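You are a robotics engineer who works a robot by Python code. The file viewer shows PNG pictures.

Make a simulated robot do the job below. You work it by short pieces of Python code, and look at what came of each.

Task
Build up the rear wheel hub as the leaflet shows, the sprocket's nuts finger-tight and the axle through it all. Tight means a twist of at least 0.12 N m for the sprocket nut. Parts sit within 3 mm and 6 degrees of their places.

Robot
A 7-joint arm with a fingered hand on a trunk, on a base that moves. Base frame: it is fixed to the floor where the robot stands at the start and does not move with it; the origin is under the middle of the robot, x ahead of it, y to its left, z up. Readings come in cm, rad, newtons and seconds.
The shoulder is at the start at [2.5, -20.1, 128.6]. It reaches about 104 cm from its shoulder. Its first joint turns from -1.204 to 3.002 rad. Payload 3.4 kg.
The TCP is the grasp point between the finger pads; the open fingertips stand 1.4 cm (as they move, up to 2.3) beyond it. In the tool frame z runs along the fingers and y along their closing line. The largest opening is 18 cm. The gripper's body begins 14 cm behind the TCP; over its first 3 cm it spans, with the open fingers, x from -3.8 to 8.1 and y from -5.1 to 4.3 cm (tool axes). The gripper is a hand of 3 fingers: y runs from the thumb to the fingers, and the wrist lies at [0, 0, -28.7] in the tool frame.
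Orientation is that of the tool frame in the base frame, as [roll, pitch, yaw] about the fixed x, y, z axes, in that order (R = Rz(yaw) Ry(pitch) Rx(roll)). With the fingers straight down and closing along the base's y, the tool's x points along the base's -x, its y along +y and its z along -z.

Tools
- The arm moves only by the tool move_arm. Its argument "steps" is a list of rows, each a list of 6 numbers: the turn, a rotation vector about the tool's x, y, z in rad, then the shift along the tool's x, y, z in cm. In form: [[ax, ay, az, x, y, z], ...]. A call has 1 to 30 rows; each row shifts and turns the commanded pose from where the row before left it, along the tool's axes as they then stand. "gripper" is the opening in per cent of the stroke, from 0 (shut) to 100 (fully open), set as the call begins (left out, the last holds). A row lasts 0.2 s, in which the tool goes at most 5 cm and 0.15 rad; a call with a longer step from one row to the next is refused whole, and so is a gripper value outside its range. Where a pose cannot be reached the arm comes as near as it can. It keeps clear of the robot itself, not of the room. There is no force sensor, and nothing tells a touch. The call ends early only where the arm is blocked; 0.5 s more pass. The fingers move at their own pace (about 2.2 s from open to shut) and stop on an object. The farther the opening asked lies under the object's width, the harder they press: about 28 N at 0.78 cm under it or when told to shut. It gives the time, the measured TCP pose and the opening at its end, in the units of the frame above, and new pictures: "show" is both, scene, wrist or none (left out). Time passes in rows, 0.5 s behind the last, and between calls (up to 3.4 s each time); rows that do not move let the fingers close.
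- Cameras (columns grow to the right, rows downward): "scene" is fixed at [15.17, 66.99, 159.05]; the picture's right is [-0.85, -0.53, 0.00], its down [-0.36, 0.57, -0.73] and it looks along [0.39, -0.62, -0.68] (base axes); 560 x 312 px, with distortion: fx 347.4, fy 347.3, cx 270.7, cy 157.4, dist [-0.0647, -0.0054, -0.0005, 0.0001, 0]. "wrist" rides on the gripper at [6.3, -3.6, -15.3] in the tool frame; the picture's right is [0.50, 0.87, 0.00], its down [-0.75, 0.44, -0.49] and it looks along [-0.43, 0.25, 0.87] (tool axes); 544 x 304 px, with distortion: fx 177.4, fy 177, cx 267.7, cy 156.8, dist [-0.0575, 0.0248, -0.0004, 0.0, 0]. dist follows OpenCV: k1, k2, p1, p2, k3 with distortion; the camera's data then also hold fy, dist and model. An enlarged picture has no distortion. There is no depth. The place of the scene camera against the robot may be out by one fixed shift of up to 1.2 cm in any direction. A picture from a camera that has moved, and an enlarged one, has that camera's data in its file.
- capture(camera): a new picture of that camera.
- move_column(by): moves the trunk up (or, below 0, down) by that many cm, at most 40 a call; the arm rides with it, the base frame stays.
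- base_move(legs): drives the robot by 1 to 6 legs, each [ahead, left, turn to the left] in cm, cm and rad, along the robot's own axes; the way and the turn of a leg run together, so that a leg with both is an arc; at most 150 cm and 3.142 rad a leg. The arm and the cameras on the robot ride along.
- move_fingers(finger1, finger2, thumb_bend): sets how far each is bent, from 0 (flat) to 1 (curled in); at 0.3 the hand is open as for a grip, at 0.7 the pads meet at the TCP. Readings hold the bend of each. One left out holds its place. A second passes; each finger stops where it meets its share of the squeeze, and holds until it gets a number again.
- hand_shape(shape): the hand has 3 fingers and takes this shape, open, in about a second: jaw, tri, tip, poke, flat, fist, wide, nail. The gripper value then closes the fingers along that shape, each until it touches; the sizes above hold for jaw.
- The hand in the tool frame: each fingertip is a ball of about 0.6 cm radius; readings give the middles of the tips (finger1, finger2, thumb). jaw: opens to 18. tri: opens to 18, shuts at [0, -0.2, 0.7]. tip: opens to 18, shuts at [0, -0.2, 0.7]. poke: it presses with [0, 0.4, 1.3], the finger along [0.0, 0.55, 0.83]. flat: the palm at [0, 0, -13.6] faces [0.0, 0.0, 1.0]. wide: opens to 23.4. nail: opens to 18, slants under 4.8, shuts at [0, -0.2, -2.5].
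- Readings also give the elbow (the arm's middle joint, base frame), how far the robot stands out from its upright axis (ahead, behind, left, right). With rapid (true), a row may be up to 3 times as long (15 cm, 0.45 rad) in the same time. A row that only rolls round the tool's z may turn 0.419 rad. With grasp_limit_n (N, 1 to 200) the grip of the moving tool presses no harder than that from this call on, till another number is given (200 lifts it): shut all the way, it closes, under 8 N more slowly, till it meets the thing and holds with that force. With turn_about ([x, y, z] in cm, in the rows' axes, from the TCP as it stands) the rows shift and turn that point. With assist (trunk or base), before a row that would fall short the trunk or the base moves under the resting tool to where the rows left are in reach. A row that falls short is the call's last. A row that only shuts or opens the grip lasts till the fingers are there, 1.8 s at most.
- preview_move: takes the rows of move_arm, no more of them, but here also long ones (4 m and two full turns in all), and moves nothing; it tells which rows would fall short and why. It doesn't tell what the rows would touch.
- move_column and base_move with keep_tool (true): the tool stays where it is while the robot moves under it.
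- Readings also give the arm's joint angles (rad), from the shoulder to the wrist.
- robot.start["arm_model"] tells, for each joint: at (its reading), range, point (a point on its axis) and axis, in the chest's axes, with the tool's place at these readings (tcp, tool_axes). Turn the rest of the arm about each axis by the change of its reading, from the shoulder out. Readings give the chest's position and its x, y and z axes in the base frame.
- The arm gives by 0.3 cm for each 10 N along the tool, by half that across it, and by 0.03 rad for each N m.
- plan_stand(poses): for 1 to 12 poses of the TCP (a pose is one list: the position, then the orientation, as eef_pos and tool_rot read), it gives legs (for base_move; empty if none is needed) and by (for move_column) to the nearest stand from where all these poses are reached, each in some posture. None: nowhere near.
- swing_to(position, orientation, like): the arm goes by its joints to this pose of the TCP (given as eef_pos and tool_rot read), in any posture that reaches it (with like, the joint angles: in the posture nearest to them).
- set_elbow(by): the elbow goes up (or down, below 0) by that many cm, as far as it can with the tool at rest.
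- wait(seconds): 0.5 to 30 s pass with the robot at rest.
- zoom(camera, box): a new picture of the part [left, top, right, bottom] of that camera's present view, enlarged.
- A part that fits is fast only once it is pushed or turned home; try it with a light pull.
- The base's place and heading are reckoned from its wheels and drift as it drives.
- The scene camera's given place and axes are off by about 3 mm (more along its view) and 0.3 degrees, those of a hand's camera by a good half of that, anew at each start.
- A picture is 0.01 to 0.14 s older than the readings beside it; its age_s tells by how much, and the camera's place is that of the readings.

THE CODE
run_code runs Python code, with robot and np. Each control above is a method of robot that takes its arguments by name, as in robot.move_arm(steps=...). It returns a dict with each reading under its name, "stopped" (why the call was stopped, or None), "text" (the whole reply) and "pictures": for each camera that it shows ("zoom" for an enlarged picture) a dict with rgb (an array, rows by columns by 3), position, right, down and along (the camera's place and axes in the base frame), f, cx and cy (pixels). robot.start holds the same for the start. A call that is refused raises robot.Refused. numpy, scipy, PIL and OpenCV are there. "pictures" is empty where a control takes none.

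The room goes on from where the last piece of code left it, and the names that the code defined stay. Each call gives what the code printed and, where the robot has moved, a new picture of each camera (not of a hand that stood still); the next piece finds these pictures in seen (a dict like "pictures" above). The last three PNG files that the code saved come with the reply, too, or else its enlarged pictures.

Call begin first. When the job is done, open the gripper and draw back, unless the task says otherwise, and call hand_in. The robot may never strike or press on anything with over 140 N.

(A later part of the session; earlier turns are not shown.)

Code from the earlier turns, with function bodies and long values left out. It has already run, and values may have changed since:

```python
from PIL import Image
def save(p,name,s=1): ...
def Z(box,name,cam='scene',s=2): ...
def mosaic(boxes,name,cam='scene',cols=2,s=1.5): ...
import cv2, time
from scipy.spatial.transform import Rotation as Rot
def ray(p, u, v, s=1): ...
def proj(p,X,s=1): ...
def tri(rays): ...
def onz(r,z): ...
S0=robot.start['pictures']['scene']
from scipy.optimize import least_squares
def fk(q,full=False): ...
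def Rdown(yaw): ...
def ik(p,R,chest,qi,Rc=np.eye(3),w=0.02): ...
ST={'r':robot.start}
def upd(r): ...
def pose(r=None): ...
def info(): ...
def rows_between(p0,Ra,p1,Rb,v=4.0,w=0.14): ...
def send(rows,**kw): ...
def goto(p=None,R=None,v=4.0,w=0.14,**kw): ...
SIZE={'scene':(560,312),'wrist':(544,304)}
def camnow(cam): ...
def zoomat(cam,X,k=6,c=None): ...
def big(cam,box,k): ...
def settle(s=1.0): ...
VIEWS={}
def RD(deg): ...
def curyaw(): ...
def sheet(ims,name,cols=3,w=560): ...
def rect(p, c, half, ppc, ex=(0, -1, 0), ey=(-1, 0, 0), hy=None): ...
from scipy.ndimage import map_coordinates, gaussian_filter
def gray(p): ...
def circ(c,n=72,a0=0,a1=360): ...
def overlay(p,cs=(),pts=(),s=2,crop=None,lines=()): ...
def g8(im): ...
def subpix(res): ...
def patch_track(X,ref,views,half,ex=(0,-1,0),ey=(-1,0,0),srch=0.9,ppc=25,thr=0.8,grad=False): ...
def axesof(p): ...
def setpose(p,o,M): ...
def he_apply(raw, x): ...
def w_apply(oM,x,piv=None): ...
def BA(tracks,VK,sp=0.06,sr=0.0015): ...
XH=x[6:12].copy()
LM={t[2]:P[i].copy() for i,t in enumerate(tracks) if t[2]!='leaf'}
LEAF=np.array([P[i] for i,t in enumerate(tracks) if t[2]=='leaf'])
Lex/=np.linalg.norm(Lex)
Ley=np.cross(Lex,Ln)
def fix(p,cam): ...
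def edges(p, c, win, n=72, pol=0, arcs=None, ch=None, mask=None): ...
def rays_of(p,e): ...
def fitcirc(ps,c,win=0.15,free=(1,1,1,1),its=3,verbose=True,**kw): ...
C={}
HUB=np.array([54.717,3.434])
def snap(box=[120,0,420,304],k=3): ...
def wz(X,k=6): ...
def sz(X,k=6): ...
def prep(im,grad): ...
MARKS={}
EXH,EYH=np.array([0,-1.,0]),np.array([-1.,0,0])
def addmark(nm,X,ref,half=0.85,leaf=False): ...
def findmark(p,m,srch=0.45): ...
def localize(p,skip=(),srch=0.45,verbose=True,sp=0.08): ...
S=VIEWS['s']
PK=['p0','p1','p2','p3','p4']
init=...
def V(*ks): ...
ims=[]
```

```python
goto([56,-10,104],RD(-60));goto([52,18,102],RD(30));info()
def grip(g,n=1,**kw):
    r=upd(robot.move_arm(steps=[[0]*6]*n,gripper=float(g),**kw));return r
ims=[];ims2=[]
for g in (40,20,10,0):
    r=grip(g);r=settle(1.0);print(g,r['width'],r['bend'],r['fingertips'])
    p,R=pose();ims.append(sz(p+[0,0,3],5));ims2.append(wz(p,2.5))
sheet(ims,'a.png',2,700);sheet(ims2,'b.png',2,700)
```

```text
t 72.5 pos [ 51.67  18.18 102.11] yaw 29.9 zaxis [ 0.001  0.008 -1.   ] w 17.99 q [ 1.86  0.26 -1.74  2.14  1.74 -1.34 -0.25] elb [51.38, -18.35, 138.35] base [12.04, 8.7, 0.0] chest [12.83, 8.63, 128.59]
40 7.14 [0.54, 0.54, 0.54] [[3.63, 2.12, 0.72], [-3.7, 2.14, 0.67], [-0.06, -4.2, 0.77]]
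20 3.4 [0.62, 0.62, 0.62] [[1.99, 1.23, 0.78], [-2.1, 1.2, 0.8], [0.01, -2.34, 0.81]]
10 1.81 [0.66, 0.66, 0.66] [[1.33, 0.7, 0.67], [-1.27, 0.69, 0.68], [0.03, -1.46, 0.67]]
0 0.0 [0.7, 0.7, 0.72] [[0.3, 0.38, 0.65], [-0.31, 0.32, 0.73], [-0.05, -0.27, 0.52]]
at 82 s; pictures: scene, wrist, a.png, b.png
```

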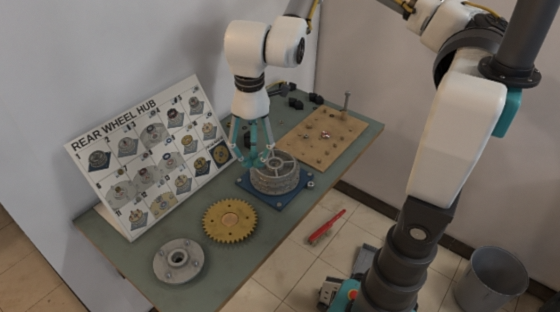

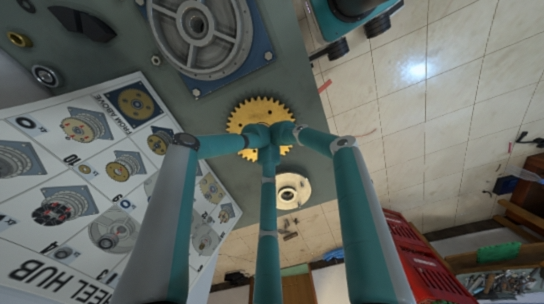

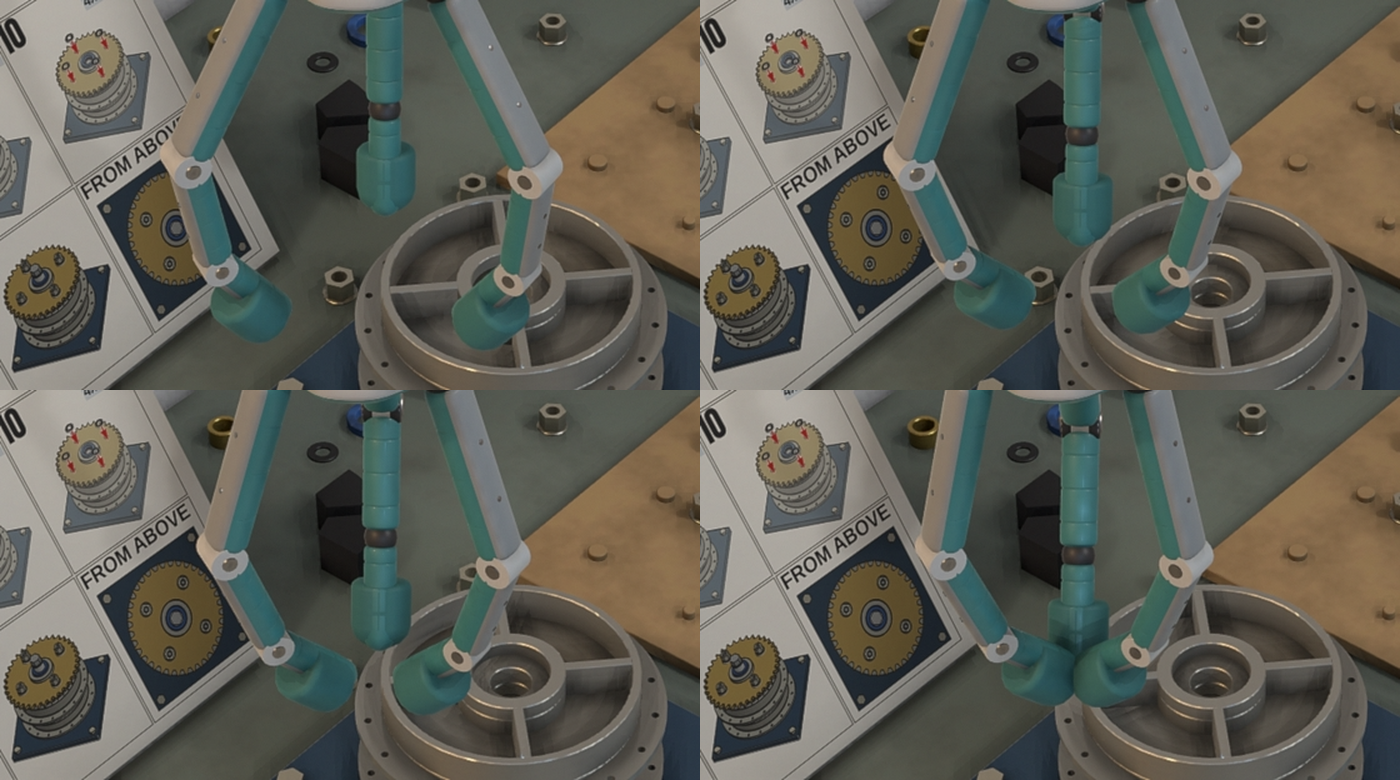

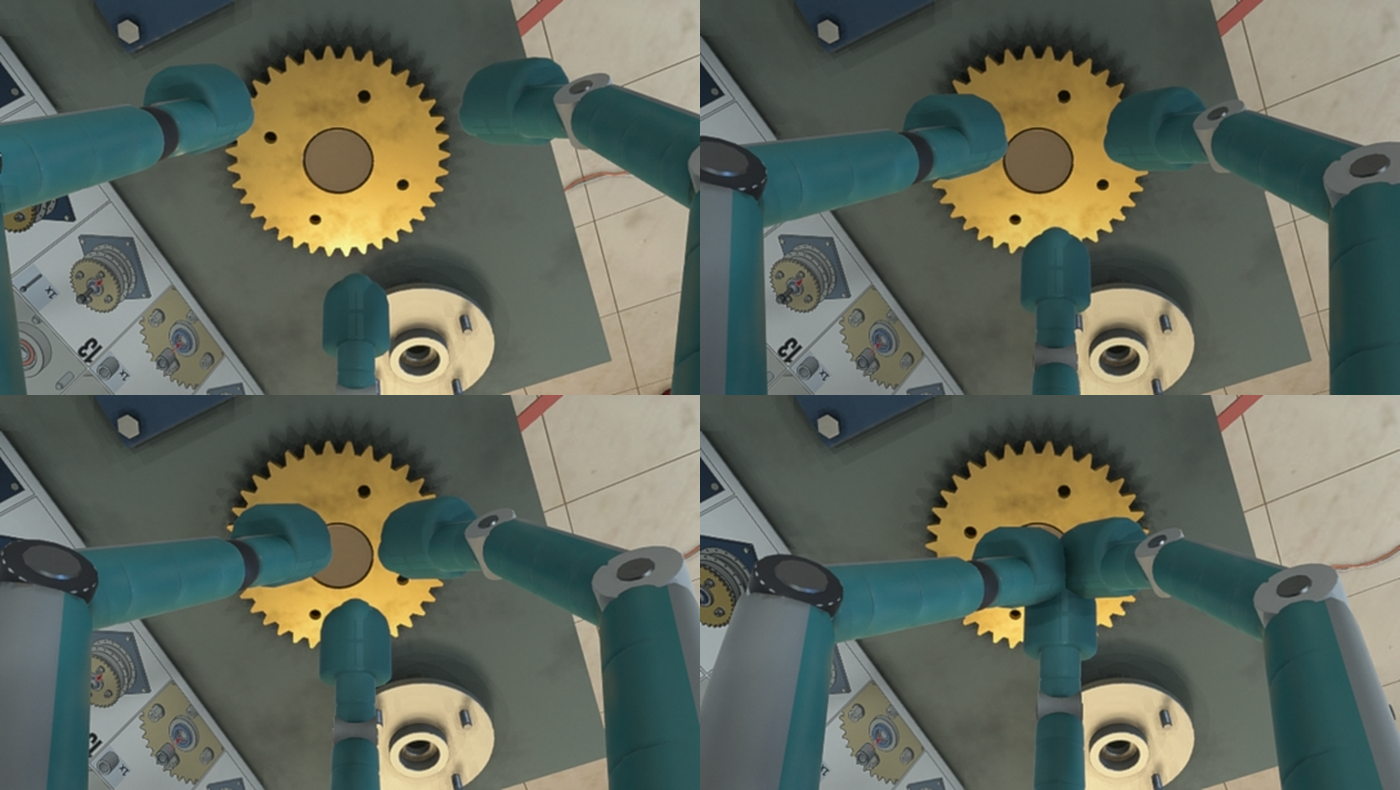

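```python
SC=fix(S0,'scene')
Pv=np.array([46,12,110.]);vd=Pv-SC['position'];vd/=np.linalg.norm(vd)
zt=np.array([0,0,-1.])-vd*(-vd[2]);zt/=np.linalg.norm(zt)
xt=-vd;yt=np.cross(zt,xt);Rs=np.stack([xt,yt,zt],1);print(Rs)
p0,Ra=pose();print(robot.preview_move(steps=rows_between(p0,Ra,Pv,Rs))['text'])
grip(20);goto(Pv,Rs);settle();info()
def side(half=7,ppc=45,zc=-4):
    p,R=pose();pic=fix(big('scene',list(np.r_[proj(SC,p+R[:,2]*zc)-[52,50],proj(SC,p+R[:,2]*zc)+[52,50]]),5),'scene')
    im,_=rect(pic,p+R[:,2]*zc,half+2,ppc,R[:,1],R[:,2],hy=half);im=im.copy();H,W=im.shape[:2]
    for a in range(-9,10):
        u=int(round((W-1)/2+a*ppc));cv2.line(im,(u,0),(u,H),(255,255,0) if a==0 else (200,200,200),1) if a%1==0 and a in(-8,-6,-4,-2,0,2,4) else None
    for b in range(-10,4):
        v=int(round((H-1)/2+(b-zc)*ppc));cv2.line(im,(0,v),(W,v),(255,255,0) if b==0 else (200,200,200),1) if b%2==0 else None
    t=ST['r']['fingertips'][2];cv2.circle(im,(int((W-1)/2+t[1]*ppc),int((H-1)/2+(t[2]-zc)*ppc)),int(0.6*ppc),(255,0,0),1)
    return im
ims=[]
for g in (35,20,10):
    grip(g);r=settle(1.0);print(g,r['width'],r['fingertips']);ims.append(side())
r=upd(robot.hand_shape(shape='nail'))
for g in (35,20,10):
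    grip(g);r=settle(1.0);print('nail',g,r['width'],r['fingertips']);ims.append(side())
sheet(ims[:3],'a.png',2,810);sheet(ims[3:],'b.png',2,810)
```

```text
[[-0.383  0.875 -0.297]
 [ 0.691  0.484  0.536]
 [ 0.613  0.    -0.79 ]]
every row is in reach
fingertips at the last pose, as now bent (base frame): [[46.1, 13.0, 109.6], [46.3, 12.5, 109.2], [45.7, 12.3, 109.6]]
t 87.6 pos [ 46.03  12.22 110.15] yaw -61.2 zaxis [-0.298  0.534 -0.791] w 3.5 q [ 1.92  0.81 -1.7   2.31  2.25 -0.99  0.83] elb [41.8, -36.81, 137.41] base [12.03, 8.71, 0.0] chest [12.87, 8.4, 128.37]
35 6.19 [[3.31, 1.78, 0.7], [-3.3, 1.92, 0.64], [0.02, -3.8, 0.8]]
20 3.66 [[2.04, 1.36, 0.7], [-2.11, 1.28, 0.74], [0.02, -2.34, 0.78]]
10 1.88 [[1.28, 0.86, 0.71], [-1.29, 0.66, 0.65], [0.0, -1.57, 0.74]]
nail 35 6.27 [[3.34, 1.94, -0.42], [-3.36, 1.94, -0.47], [0.01, -3.82, -0.53]]
nail 20 3.6 [[2.11, 1.17, -2.52], [-2.13, 1.15, -2.53], [-0.09, -2.46, -2.46]]
nail 10 1.8 [[1.34, 0.68, -2.47], [-1.37, 0.84, -2.5], [0.0, -1.48, -2.49]]
at 102 s; pictures: scene, wrist, a.png, b.png
```

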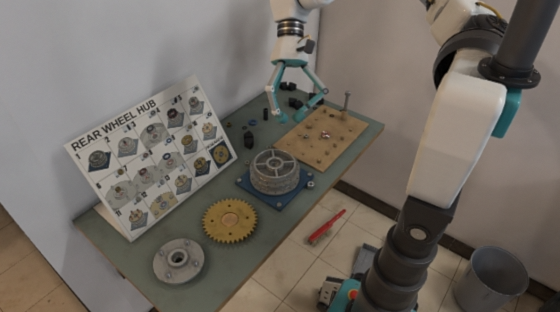

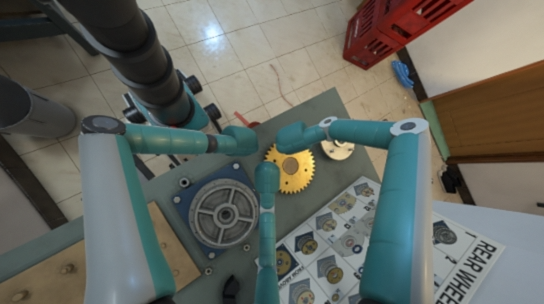

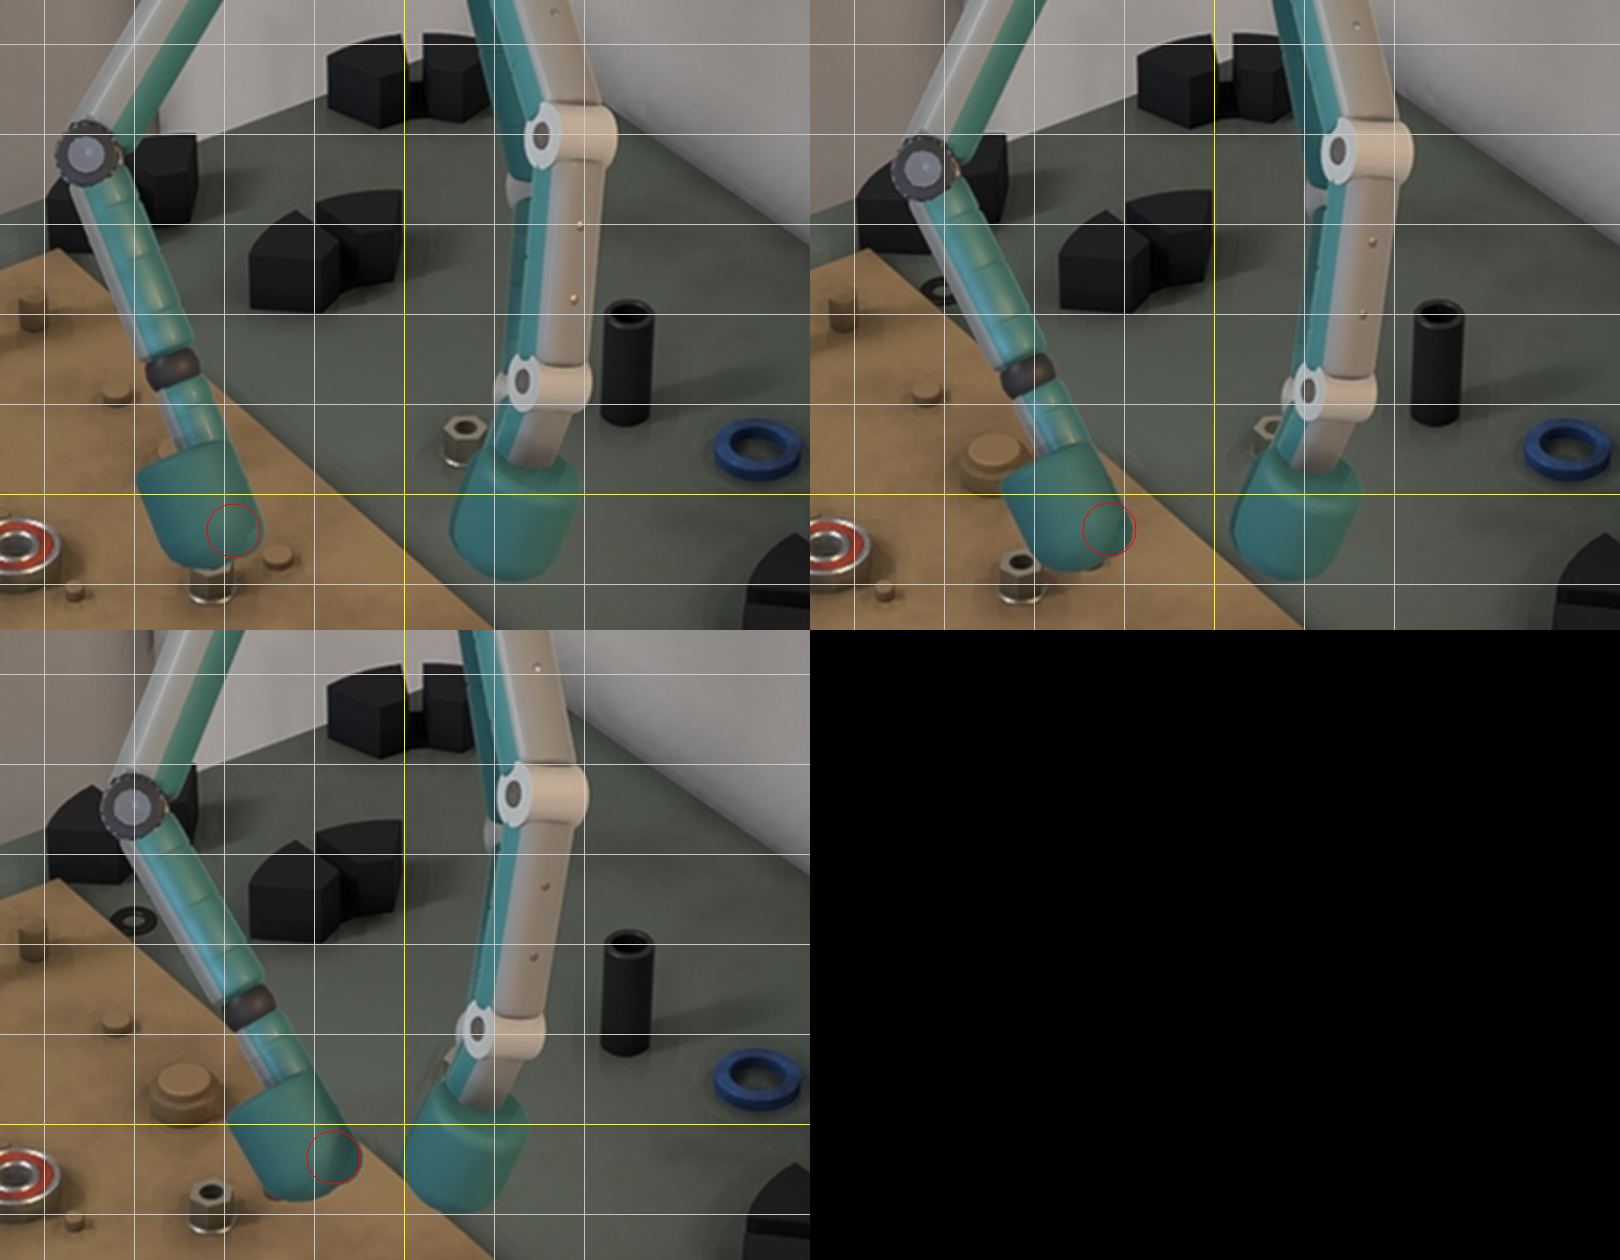

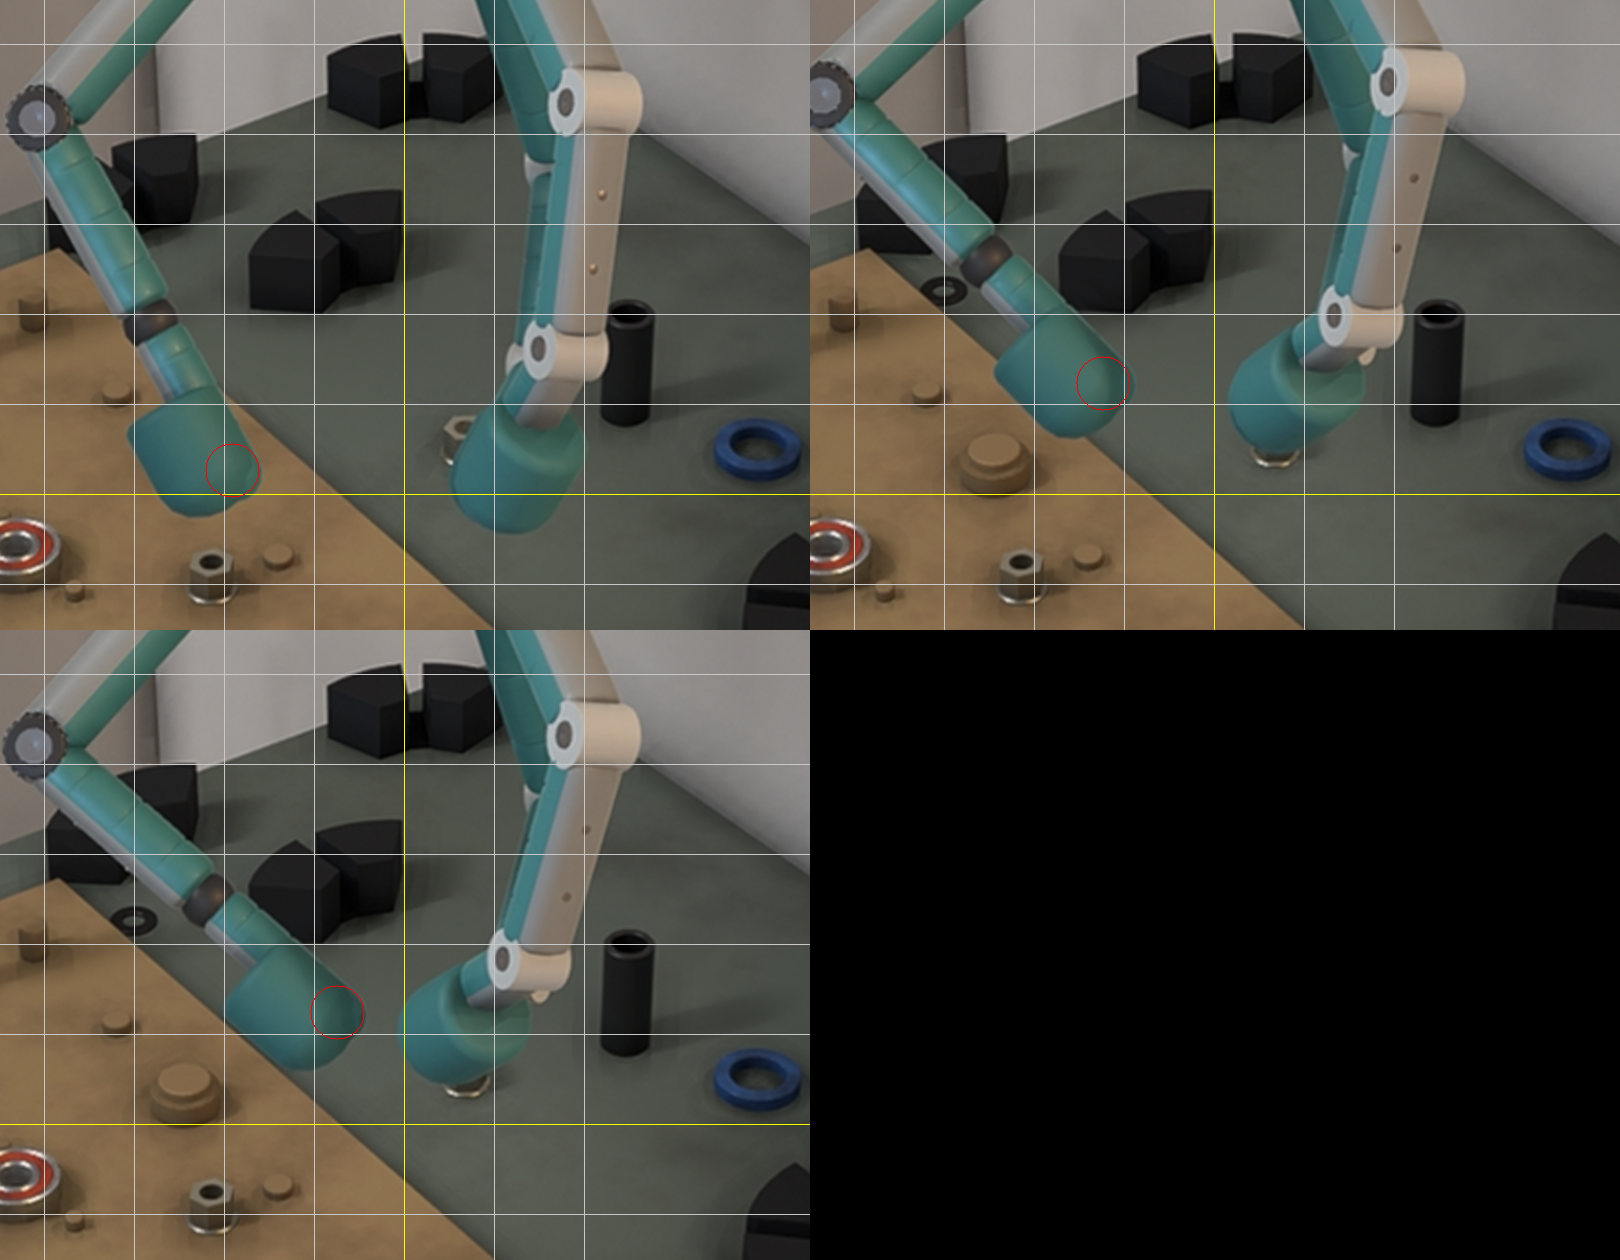

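```python
upd(robot.hand_shape(shape='jaw'));grip(25)
goto([54.7,3.4,102],RD(0));goto([54.7,3.4,97],RD(0));settle()
CMD={'p':pose()[0].copy(),'R':pose()[1].copy()}
def resync():
    CMD['p'],CMD['R']=pose()[0].copy(),pose()[1].copy()
def send(rows,**kw):
    r=None
    for i in range(0,len(rows),30):
        r=upd(robot.move_arm(steps=[[float(x) for x in a] for a in rows[i:i+30]],**kw))
        for a in rows[i:i+30]:
            CMD['p']=CMD['p']+CMD['R']@np.array(a[3:]);CMD['R']=CMD['R']@Rot.from_rotvec(a[:3]).as_matrix()
        if r.get('stopped'): print(r['text'][:300]);resync();break
    return r
def goto(p=None,R=None,v=4.0,w=0.14,**kw):
    p=CMD['p'] if p is None else np.array(p,float); R=CMD['R'] if R is None else R
    return send(rows_between(CMD['p'],CMD['R'],p,R,v,w),**kw)
def mv(dx=0,dy=0,dz=0,v=4.0,**kw): return goto(CMD['p']+[dx,dy,dz],None,v,**kw)
def loc(verbose=False,box=[130,20,410,300],k=3,**kw):
    p=localize(snap(box,k),verbose=verbose,**kw);return p
for d in [(0,0,0),(0.05,0,0),(0.05,0,0),(0.05,0,0),(-0.05,0,0),(-0.05,0,0),(0,0.05,0),(0,0.05,0),(0,-0.05,0),(0,-0.05,0),(0,0,-0.1),(0,0,-0.5),(0,0,-0.5),(0,0,1)]:
    mv(*d);settle(1.0);p=loc()
    print(d,'cmd',CMD['p'],'meas-cmd',pose()[0]-CMD['p'],'vis-cmd',p['tpose'][0]-CMD['p'],'rot',Rot.from_matrix(p['tpose'][1]@CMD['R'].T).as_rotvec()*1000)
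```

```text
(0, 0, 0) cmd [54.66  3.52 96.93] meas-cmd [0. 0. 0.] vis-cmd [ 0.041 -0.019  0.089] rot [ 0.145 -0.765  0.015]
(0.05, 0, 0) cmd [54.71  3.52 96.93] meas-cmd [ 0.11 -0.1  -0.04] vis-cmd [ 0.163 -0.162  0.07 ] rot [-0.753 -0.453 -0.216]
(0.05, 0, 0) cmd [54.76  3.52 96.93] meas-cmd [ 0.07 -0.23  0.04] vis-cmd [ 0.141 -0.227  0.054] rot [ 0.033 -0.646  1.077]
(0.05, 0, 0) cmd [54.81  3.52 96.93] meas-cmd [ 0.02 -0.23  0.04] vis-cmd [ 0.089 -0.225  0.054] rot [ 0.065 -0.673  1.049]
(-0.05, 0, 0) cmd [54.76  3.52 96.93] meas-cmd [ 0.07 -0.23  0.04] vis-cmd [ 0.139 -0.224  0.055] rot [ 0.058 -0.664  1.043]
(-0.05, 0, 0) cmd [54.71  3.52 96.93] meas-cmd [ 0.12 -0.23  0.04] vis-cmd [ 0.19  -0.225  0.054] rot [ 0.065 -0.677  1.039]
(0, 0.05, 0) cmd [54.71  3.57 96.93] meas-cmd [ 0.12 -0.28  0.04] vis-cmd [ 0.19  -0.275  0.055] rot [ 0.079 -0.676  1.051]
(0, 0.05, 0) cmd [54.71  3.62 96.93] meas-cmd [ 0.17 -0.22 -0.08] vis-cmd [ 0.155 -0.244 -0.039] rot [ 0.545  0.472 -0.51 ]
(0, -0.05, 0) cmd [54.71  3.57 96.93] meas-cmd [ 0.17 -0.18 -0.08] vis-cmd [ 0.145 -0.198 -0.035] rot [ 0.46   0.444 -0.5  ]
(0, -0.05, 0) cmd [54.71  3.52 96.93] meas-cmd [ 0.13 -0.11  0.01] vis-cmd [ 0.152 -0.15  -0.016] rot [0.386 0.023 0.123]
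(0, 0, -0.1) cmd [54.71  3.52 96.83] meas-cmd [ 0.18 -0.1  -0.08] vis-cmd [ 0.081 -0.14   0.047] rot [ 1.336 -0.284 -0.388]
(0, 0, -0.5) cmd [54.71  3.52 96.33] meas-cmd [ 0.16 -0.22 -0.08] vis-cmd [ 0.058 -0.206 -0.028] rot [ 0.187 -0.196 -0.123]
(0, 0, -0.5) cmd [54.71  3.52 95.83] meas-cmd [ 0.12 -0.33 -0.16] vis-cmd [ 0.132 -0.449 -0.145] rot [-0.255 -0.676  0.306]
(0, 0, 1) cmd [54.71  3.52 96.83] meas-cmd [ 0.08 -0.25 -0.1 ] vis-cmd [ 0.105 -0.243 -0.011] rot [ 0.234 -1.433  1.103]
at 131 s; pictures: scene, wrist, 443_zoom.png, 444_zoom.png, 445_zoom.png
```

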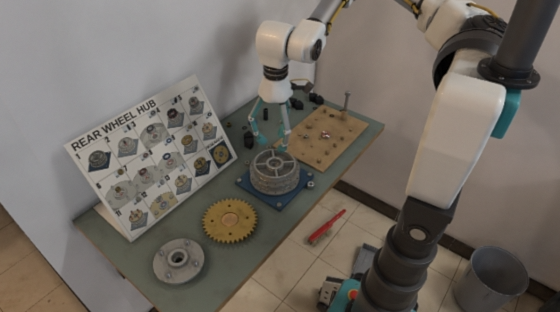

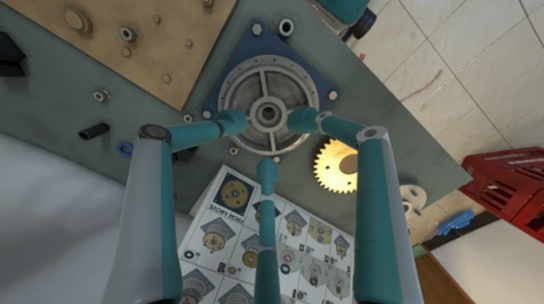

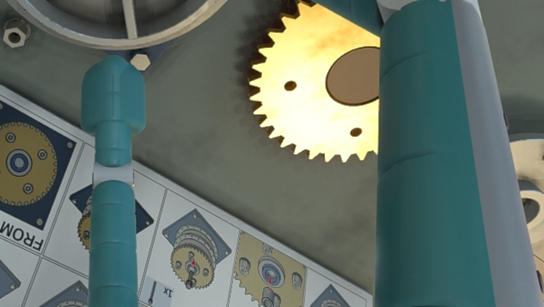

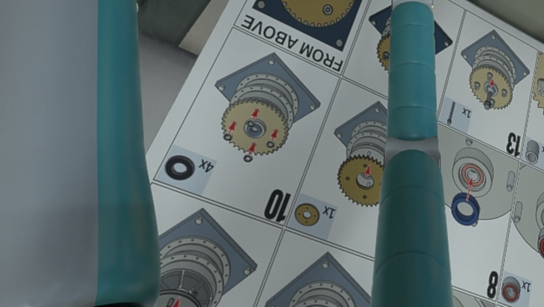

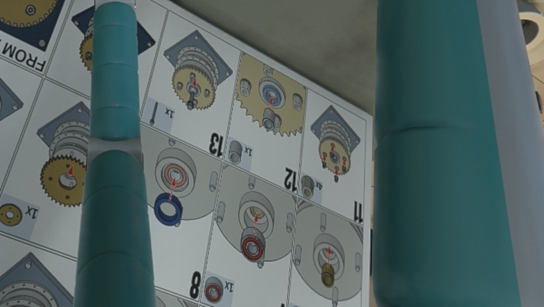

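```python
def blank(): Image.new('RGB',(8,8)).save('z.png')
def tips(): return np.array(ST['r']['fingertips'])
goto([70,-15.5,97],RD(30));grip(10);goto([69,-15.5,84],RD(30));settle()
print(pose()[0]-CMD['p'])
ims=[]
for z in (82.4,82.1,81.9,81.7,81.5,81.3,81.1):
    goto([69,-15.5,z],v=0.5);r=settle(0.5)
    print(z,pose()[0],tips()[:,2],r['width'],Rot.from_matrix(pose()[1]@CMD['R'].T).as_rotvec()*1000)
    if z in(82.1,81.7,81.3,81.1): ims.append(sz([69,-15.5,81]))
    if pose()[0][2]-z>0.35: break
mv(dz=4)
sheet(ims,'a.png',2,600)
```

```text
[ 0.15 -0.16  0.  ]
82.4 [ 69.16 -15.69  82.24] [0.75 0.64 0.72] 1.77 [-4.247  2.164  1.999]
82.1 [ 69.13 -15.6   82.03] [0.75 0.64 0.72] 1.77 [-4.247  2.164  1.999]
81.9 [ 69.13 -15.67  81.88] [0.75 0.64 0.72] 1.77 [-4.247  2.164  1.999]
81.7 [ 69.08 -15.6   81.58] [0.75 0.64 0.72] 1.77 [-3.883  3.53   1.998]
81.5 [ 69.17 -15.68  81.45] [0.75 0.64 0.72] 1.77 [-3.011  4.035 -1.005]
81.3 [ 69.17 -15.66  81.43] [0.75 0.64 0.72] 1.83 [-7.344  1.53   1.008]
81.1 [ 69.13 -15.67  81.42] [0.72 0.7  0.72] 1.77 [-2.379  0.936 -0.005]
at 144 s; pictures: scene, wrist, a.png
```

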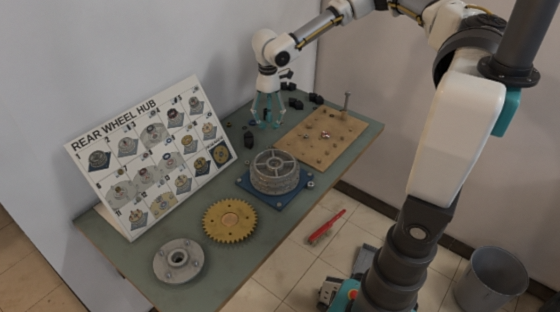

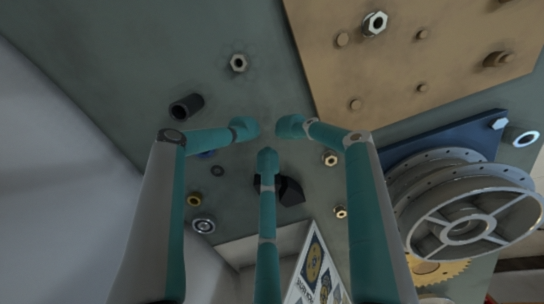

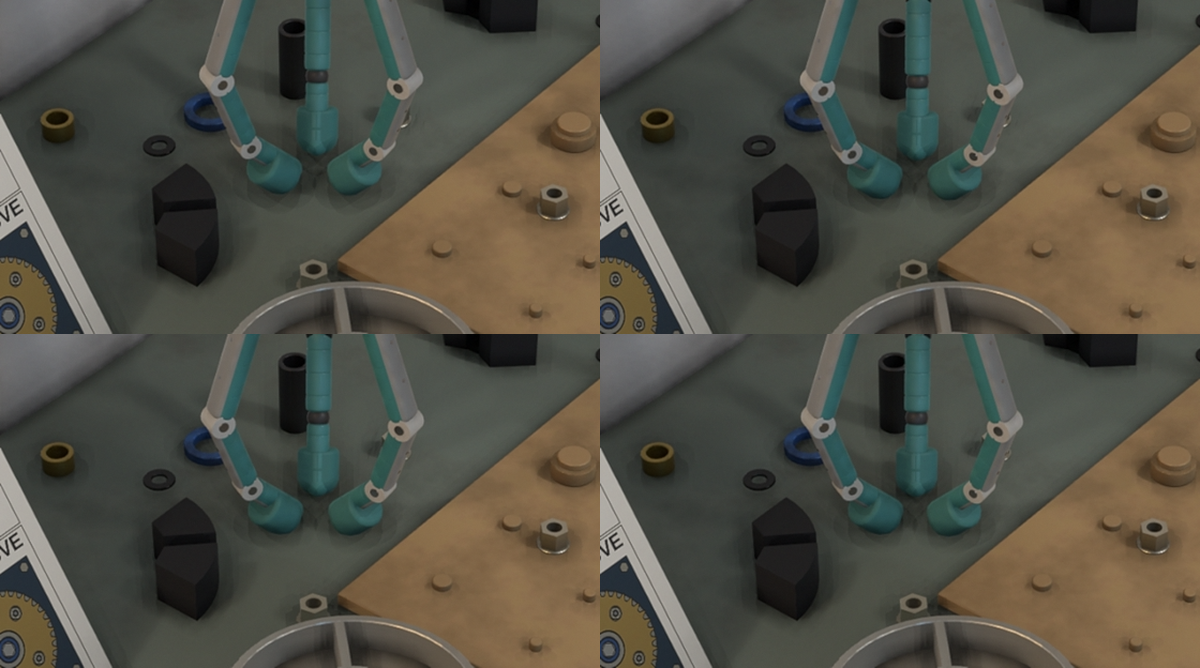

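```python
os_=[];Ms=[]
for k in ['h0','h1','h2','h3','h4','h5','h6','h7']+PK:
    o,M=VIEWS[k]['raw'];p,R=VIEWS[k]['pose'];o2,M2=he_apply((o,M),XH);os_.append(R.T@(o2-p));Ms.append(R.T@M2)
print(np.array(os_).mean(0),np.array(os_).std(0))
CO=np.median(os_,0);CM=Rot.from_matrix(np.array(Ms)).mean().as_matrix()
def toolof(p):
    R=axesof(p)@CM.T;return p['position']-R@CO,R
def camat(tp,R,p):
    return setpose(p,tp+R@CO,R@CM)
def rel(p,X):  # world vector from tcp to X as seen in picture p
    return np.array(X)-toolof(p)[0]
def look(k=4):  # wrist zoom about the TCP
    W,H=SIZE['wrist'];w,h=W/k,H/k;u,v=267,140
    return fix(robot.zoom(camera='wrist',box=[int(u-w/2),int(v-h/2),int(u+w/2),int(v+h/2)])['pictures']['zoom'],'wrist')
def fingermask(p,d=2):
    hsv=cv2.cvtColor(np.asarray(p['rgb']).astype('uint8'),cv2.COLOR_RGB2HSV)
    m=((hsv[...,0]>80)&(hsv[...,0]<100)&(hsv[...,1]>95)).astype('uint8')
    m=cv2.morphologyEx(m,cv2.MORPH_OPEN,np.ones((3,3),'uint8'))
    return cv2.dilate(m,np.ones((2*d+1,2*d+1),'uint8'))>0
_edges=edges
def edges(p,c,win,**kw):
    if '_m' not in p: p['_m']=fingermask(p,3)
    kw.setdefault('mask',p['_m']);return _edges(p,c,win,**kw)
def setpose(p,o,M):
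    q=dict(p);q['position']=np.array(o);q['right'],q['down'],q['along']=M[:,0],M[:,1],M[:,2];return q
def findc(p,cs,srch=0.5,step=0.04,ch=None):
    # coarse search of a set of coaxial circles in xy, then refine; returns xy shift and score
    g=gray(p);g=g.mean(2) if ch is None else g@np.array(ch,'float32')
    if '_m' not in p: p['_m']=fingermask(p,3)
    gy,gx=np.gradient(gaussian_filter(g,0.6));gx=gx*~p['_m'];gy=gy*~p['_m']
    def score(D):
        tot=np.zeros(len(D))
        for c in cs:
            X=circ(c,48);uv0=proj(p,X);tn=np.roll(uv0,-1,0)-np.roll(uv0,1,0);nn=np.stack([tn[:,1],-tn[:,0]],1);nn/=np.linalg.norm(nn,axis=1)[:,None]
            uv=proj(p,(X[None]+np.c_[D,np.zeros(len(D))][:,None]).reshape(-1,3))
            a=map_coordinates(gx,[uv[:,1],uv[:,0]],order=1).reshape(len(D),-1);b=map_coordinates(gy,[uv[:,1],uv[:,0]],order=1).reshape(len(D),-1)
            tot+=np.sqrt(np.abs(a*nn[:,0]+b*nn[:,1])+0.3).mean(1)
        return tot/len(cs)
    t=np.arange(-srch,srch+1e-6,step);D=np.stack(np.meshgrid(t,t),-1).reshape(-1,2);s=score(D);d=D[s.argmax()]
    t=np.linspace(-step,step,17);D2=d+np.stack(np.meshgrid(t,t),-1).reshape(-1,2);s2=score(D2)
    return D2[s2.argmax()],s2.max()/np.median(s)
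def shifted(cs,d): return [np.array(c)+[d[0],d[1],0,0] for c in cs]
LASTP={}
def servo_part(cs,z,tol=0.05,its=6,off=(0,0),srch=0.5,gain=0.8):
    for i in range(its):
        settle(0.6);p=look();d,s=findc(p,cs,srch);tp,R=toolof(p)
        e=np.r_[np.array(cs[0][:2])+d+off,z]-tp;LASTP['p']=p;LASTP['cs']=shifted(cs,d)
        print('  servo',i,'shift',d,'score %.2f'%s,'err',e)
        if np.hypot(e[0],e[1])<tol and abs(e[2])<0.12 or i==its-1: break
        mv(*(gain*e))
    return e
def showlast(name='a.png',X=None):
    p=LASTP['p'];cs=LASTP['cs'];X=cs[0][:3] if X is None else X
    s=sz(X);sheet([overlay(p,cs,[toolof(p)[0]+toolof(p)[1][:,2]*0.7]),overlay(s,[])],name,2,800)
tube=[np.r_[74.365,-21.9,84.7,0.93],np.r_[74.365,-21.9,84.72,0.635]]
goto([69,-15.5,91]);goto([74.365,-21.9,89],RD(30),gripper=22);settle()
goto([74.365,-21.9,86.6]);servo_part(tube,86.6,0.1)
goto(CMD['p']+[0,0,-1.85],v=0.7);servo_part(tube,84.75,0.05,8)
showlast()
```

```text
[  6.1    -3.469 -15.347] [0.117 0.063 0.077]
  servo 0 shift [ 0.205 -0.015] score 2.42 err [ 0.054  0.015 -0.042]
  servo 0 shift [ 0.235 -0.005] score 2.42 err [ 0.052  0.054 -0.127]
  servo 1 shift [ 0.185 -0.1  ] score 2.47 err [ 0.022 -0.062  0.142]
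  servo 2 shift [ 0.185 -0.145] score 2.46 err [-0.006  0.026  0.064]
at 153 s; pictures: scene, wrist, a.png
```

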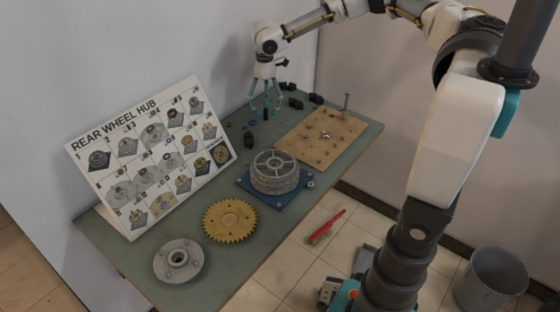

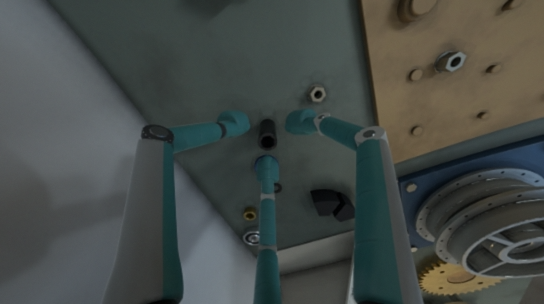

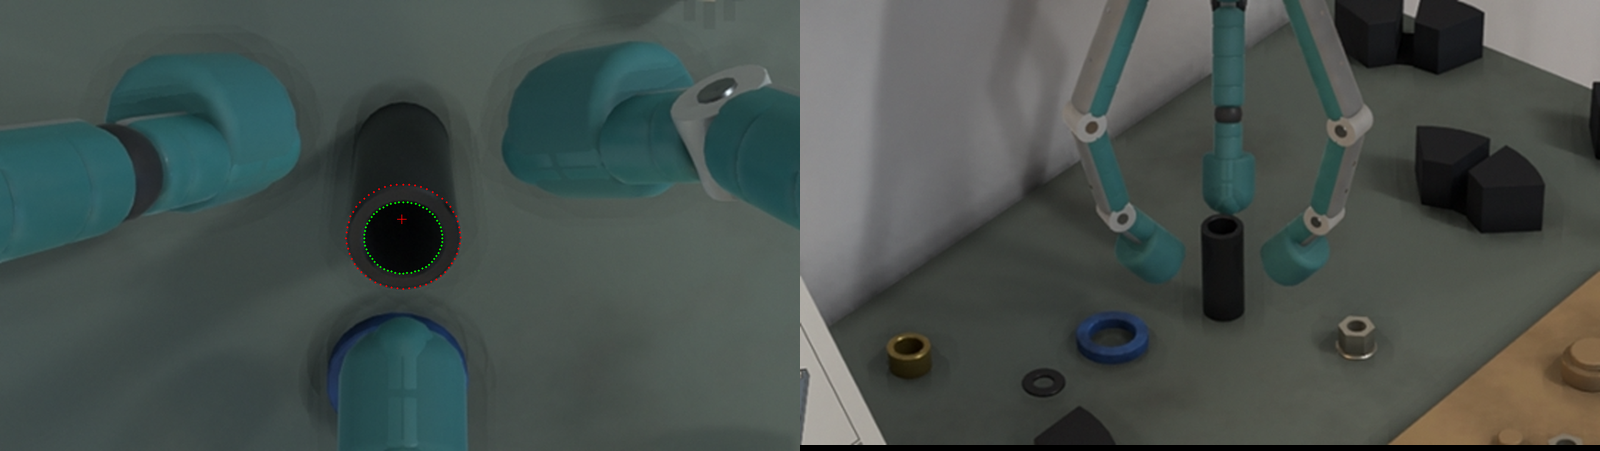

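```python
r=grip(0,grasp_limit_n=7);r=settle(1.0);print(r['width'],r['fingertips'])
p=look(6);d,s=findc(p,tube,0.5);print('in grip',rel(p,np.r_[tube[0][:2]+d,84.7]),s)
s1=sz([74.4,-21.9,83]);i1=overlay(s1,[tube[0],np.r_[tube[0][:2],80.1,0.93]])
mv(dz=1.6,v=0.8);r=grip(0,grasp_limit_n=14);mv(dz=10,v=2.5);r=settle();print(r['width'],r['fingertips'])
p2=look(6);s2=sz(pose()[0]-[0,0,2])
sheet([overlay(p,shifted(tube,d)),i1,p2,s2],'a.png',2,700)
```

```text
1.43 [[1.23, 0.78, 0.73], [-1.31, 0.83, 0.65], [0.0, -1.02, 0.67]]
in grip [-0.176  0.312  0.024] 2.4891803764173446
1.34 [[1.18, 0.87, 0.66], [-1.27, 0.8, 0.75], [-0.06, -0.79, 0.78]]
at 160 s; pictures: scene, wrist, a.png
```

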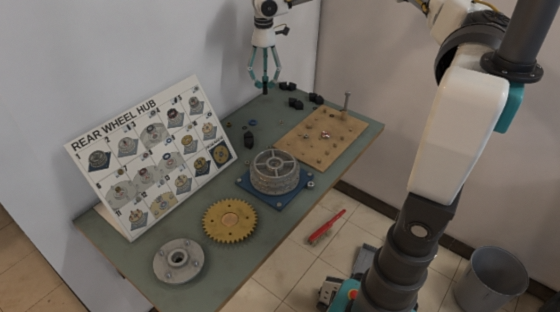

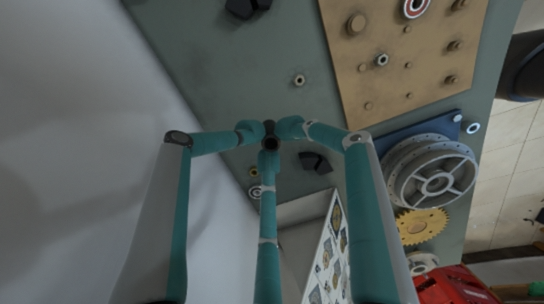

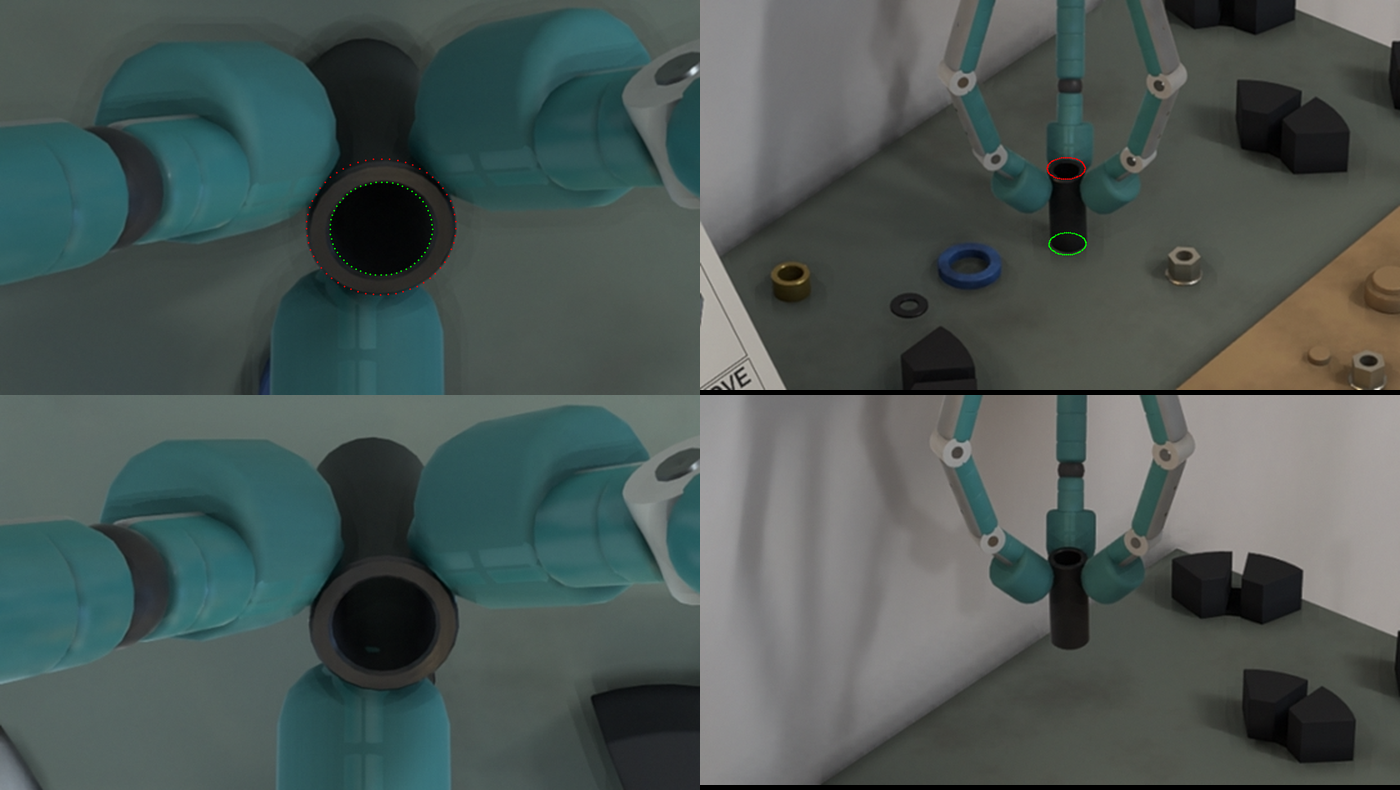

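```python
def model_pts(model,t,R,cam):
    # returns object-frame points and tangents visible from cam
    co=R.T@(cam['position']-t);P=[];T=[]
    for f in model:
        if f[0]=='c':   # circle: z,r,mode('all','near','far')
            _,z,r,mode=f[:4];n=f[4] if len(f)>4 else 60;cx,cy=f[5] if len(f)>5 else (0,0)
            a=np.linspace(0,2*np.pi,n,endpoint=False);d=np.stack([np.cos(a),np.sin(a),0*a],1)
            X=d*r+[cx,cy,z];v=((co-X)*d).sum(1)/np.linalg.norm((co-X)[:,:2],axis=1)
            m={'all':v>-9,'near':v>0.12,'far':v<-0.12}[mode]
            P.append(X[m]);T.append(np.stack([-d[:,1],d[:,0],0*a],1)[m])
        elif f[0]=='s': # silhouette z0,z1,r
            _,z0,z1,r=f[:4];D=np.hypot(co[0],co[1])
            if D<r*1.2: continue
            for sg in (-1,1):
                a=np.arctan2(co[1],co[0])+sg*np.arccos(r/D);zs=np.linspace(z0,z1,max(3,int(abs(z1-z0)*8)))
                P.append(np.stack([r*np.cos(a)+0*zs,r*np.sin(a)+0*zs,zs],1));T.append(np.tile([0,0,1.],(len(zs),1)))
        elif f[0]=='l': # line a,b
            a,b=np.array(f[1],float),np.array(f[2],float);n=max(2,int(np.linalg.norm(b-a)*8));s=np.linspace(0.08,0.92,n)[:,None]
            if len(f)>3 and not f[3](co): continue
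            P.append(a+(b-a)*s);T.append(np.tile((b-a)/np.linalg.norm(b-a),(n,1)))
    return np.concatenate(P),np.concatenate(T)
def find_edges(p,X,T,win,thr=0.8):
    if '_m' not in p: p['_m']=fingermask(p,3)
    g=gray(p);uv=proj(p,X);tn=proj(p,X+0.01*T)-uv;tn/=np.linalg.norm(tn,axis=1)[:,None]+1e-9;nn=np.stack([tn[:,1],-tn[:,0]],1)
    ppc=p['f']/np.mean((X-p['position'])@p['along']);w=max(win*ppc,1.6);t=np.linspace(-w,w,33)
    Q=uv[:,None]+nn[:,None]*t[None,:,None]
    prof=np.stack([map_coordinates(g[...,c],[Q[...,1],Q[...,0]],order=3,prefilter=False,mode='nearest') for c in range(3)],-1)
    sc=np.linalg.norm(np.gradient(prof,axis=1),axis=2)/(t[1]-t[0])/1.7
    pk=(sc[:,1:-1]>=sc[:,:-2])&(sc[:,1:-1]>=sc[:,2:]);sw=np.where(pk,np.sqrt(sc[:,1:-1])*(1-0.45*(t[1:-1]/w)**2),0)
    j=sw.argmax(1)+1;i=np.arange(len(X));den=sc[i,j-1]-2*sc[i,j]+sc[i,j+1];ok=(den<0)&(sw.max(1)>0)&(sc[i,j]>thr)
    e=uv+nn*(t[j]+np.where(ok,0.5*(sc[i,j-1]-sc[i,j+1])/np.where(den<0,den,-1),0)*(t[1]-t[0]))[:,None]
    H,W=g.shape[:2];ok&=(e[:,0]>2)&(e[:,0]<W-3)&(e[:,1]>2)&(e[:,1]<H-3)
    for z in (e,uv): ok&=~p['_m'][np.clip(z[:,1].astype(int),0,H-1),np.clip(z[:,0].astype(int),0,W-1)]
    return e,nn,ok,ppc
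def track(ps,model,t,R=np.eye(3),wins=(0.2,0.12,0.07,0.05),sig=(1,1,1,0.2,0.2,0.2),verbose=True):
    t=np.array(t,float);R=R.copy();t0,R0_=t.copy(),R.copy();sig=np.array(sig,float)
    for win in wins:
        O=[]
        for p in ps:
            P,T=model_pts(model,t,R,p);e,nn,ok,ppc=find_edges(p,P@R.T+t,T@R.T,win)
            if ok.sum()>1: O.append((p,P[ok],e[ok],nn[ok],ppc))
        def pos(y): return t+y[:3],Rot.from_rotvec(y[3:]).as_matrix()@R
        def res(y):
            a,b=pos(y);return [((proj(p,P@b.T+a)-e)*nn).sum(1)/ppc for p,P,e,nn,ppc in O]
        def f(y):
            a,b=pos(y);r=np.concatenate(res(y))/max(0.012,win/5);r=np.sign(r)*np.sqrt(np.log1p(r*r))
            return np.r_[r,3*(a-t0)/sig[:3],3*Rot.from_matrix(b@R0_.T).as_rotvec()/sig[3:]]
        y=least_squares(f,np.zeros(6),x_scale=[1,1,1,.3,.3,.3]).x;rr=res(y);t,R=pos(y)
    if verbose: print('track t',t,'axis',R[:,2],'tilt %.1f'%np.degrees(np.arccos(min(1,R[2,2]))),'yaw %.1f'%np.degrees(np.arctan2(R[1,0],R[0,0])),[(len(r),int((np.abs(r)<0.02).sum())) for r in rr])
    return t,R
def drawm(p,model,t,R,s=2,extra=(),col=(255,0,0),im=None):
    im=overlay(p,[],s=s) if im is None else im
    P,T=model_pts(model,t,R,p)
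    for u,v in proj(p,P@R.T+t,s): cv2.circle(im,(int(round(u)),int(round(v))),1,col,-1)
    for c in extra:
        for u,v in proj(p,circ(c,60),s): cv2.circle(im,(int(round(u)),int(round(v))),1,(0,255,0),-1)
    return im
def cyl(h,ro,ri): return [('c',h,ro,'all'),('c',h,ri,'all'),('c',0,ro,'near'),('s',0.1,h-0.1,ro)]
M_tube=cyl(4.6,0.925,0.635)
def wfine(X=None,k=6,L=None):
    # localized overview + fine zoom with the same corrected pose
    L=L or loc()
    X=toolof(L)[0]+toolof(L)[1][:,2]*1.5 if X is None else X
    c=robot.capture(camera='wrist')['pictures']['wrist']
    z=zoomat('wrist',X,k,c=dict(c,position=L['position'],right=L['right'],down=L['down'],along=L['along']))
    z=setpose(z,L['position'],axesof(L));z['pose']=L['pose'];z['cam']='wrist';return z
goto([HUB[0],HUB[1],96.0],RD(30));goto([HUB[0]+0.2,HUB[1]-0.4,93.5]);settle()
L=loc(True);w=wfine(L=L);tp,TR=toolof(L);s=sz(tp-[0,0,3])
t,R=track([w,s],M_tube,tp+TR@[0,0.5,4.6],wins=(0.3,0.2,0.12,0.07,0.05))
print('in tool',TR.T@(t-tp),TR.T@R[:,2])
sheet([drawm(w,M_tube,t,R,extra=[C['bore']]),drawm(s,M_tube,t,R,extra=[C['bore']])],'a.png',2,850)
```

```text
loc n=28 (b1,b2,collar,nut3,sh1,sh2,sh3,sh4) med 0.09 px d [ 0.016  0.004 -0.069] [0.608 0.409 1.649]
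track t [54.909  3.03  88.897] axis [-0.032  0.058  0.998] tilt 3.8 yaw 1.0 [(106, 59), (148, 115)]
in tool [-0.05   0.13   4.612] [ 0.003  0.069 -0.998]
at 164 s; pictures: scene, wrist, a.png
```

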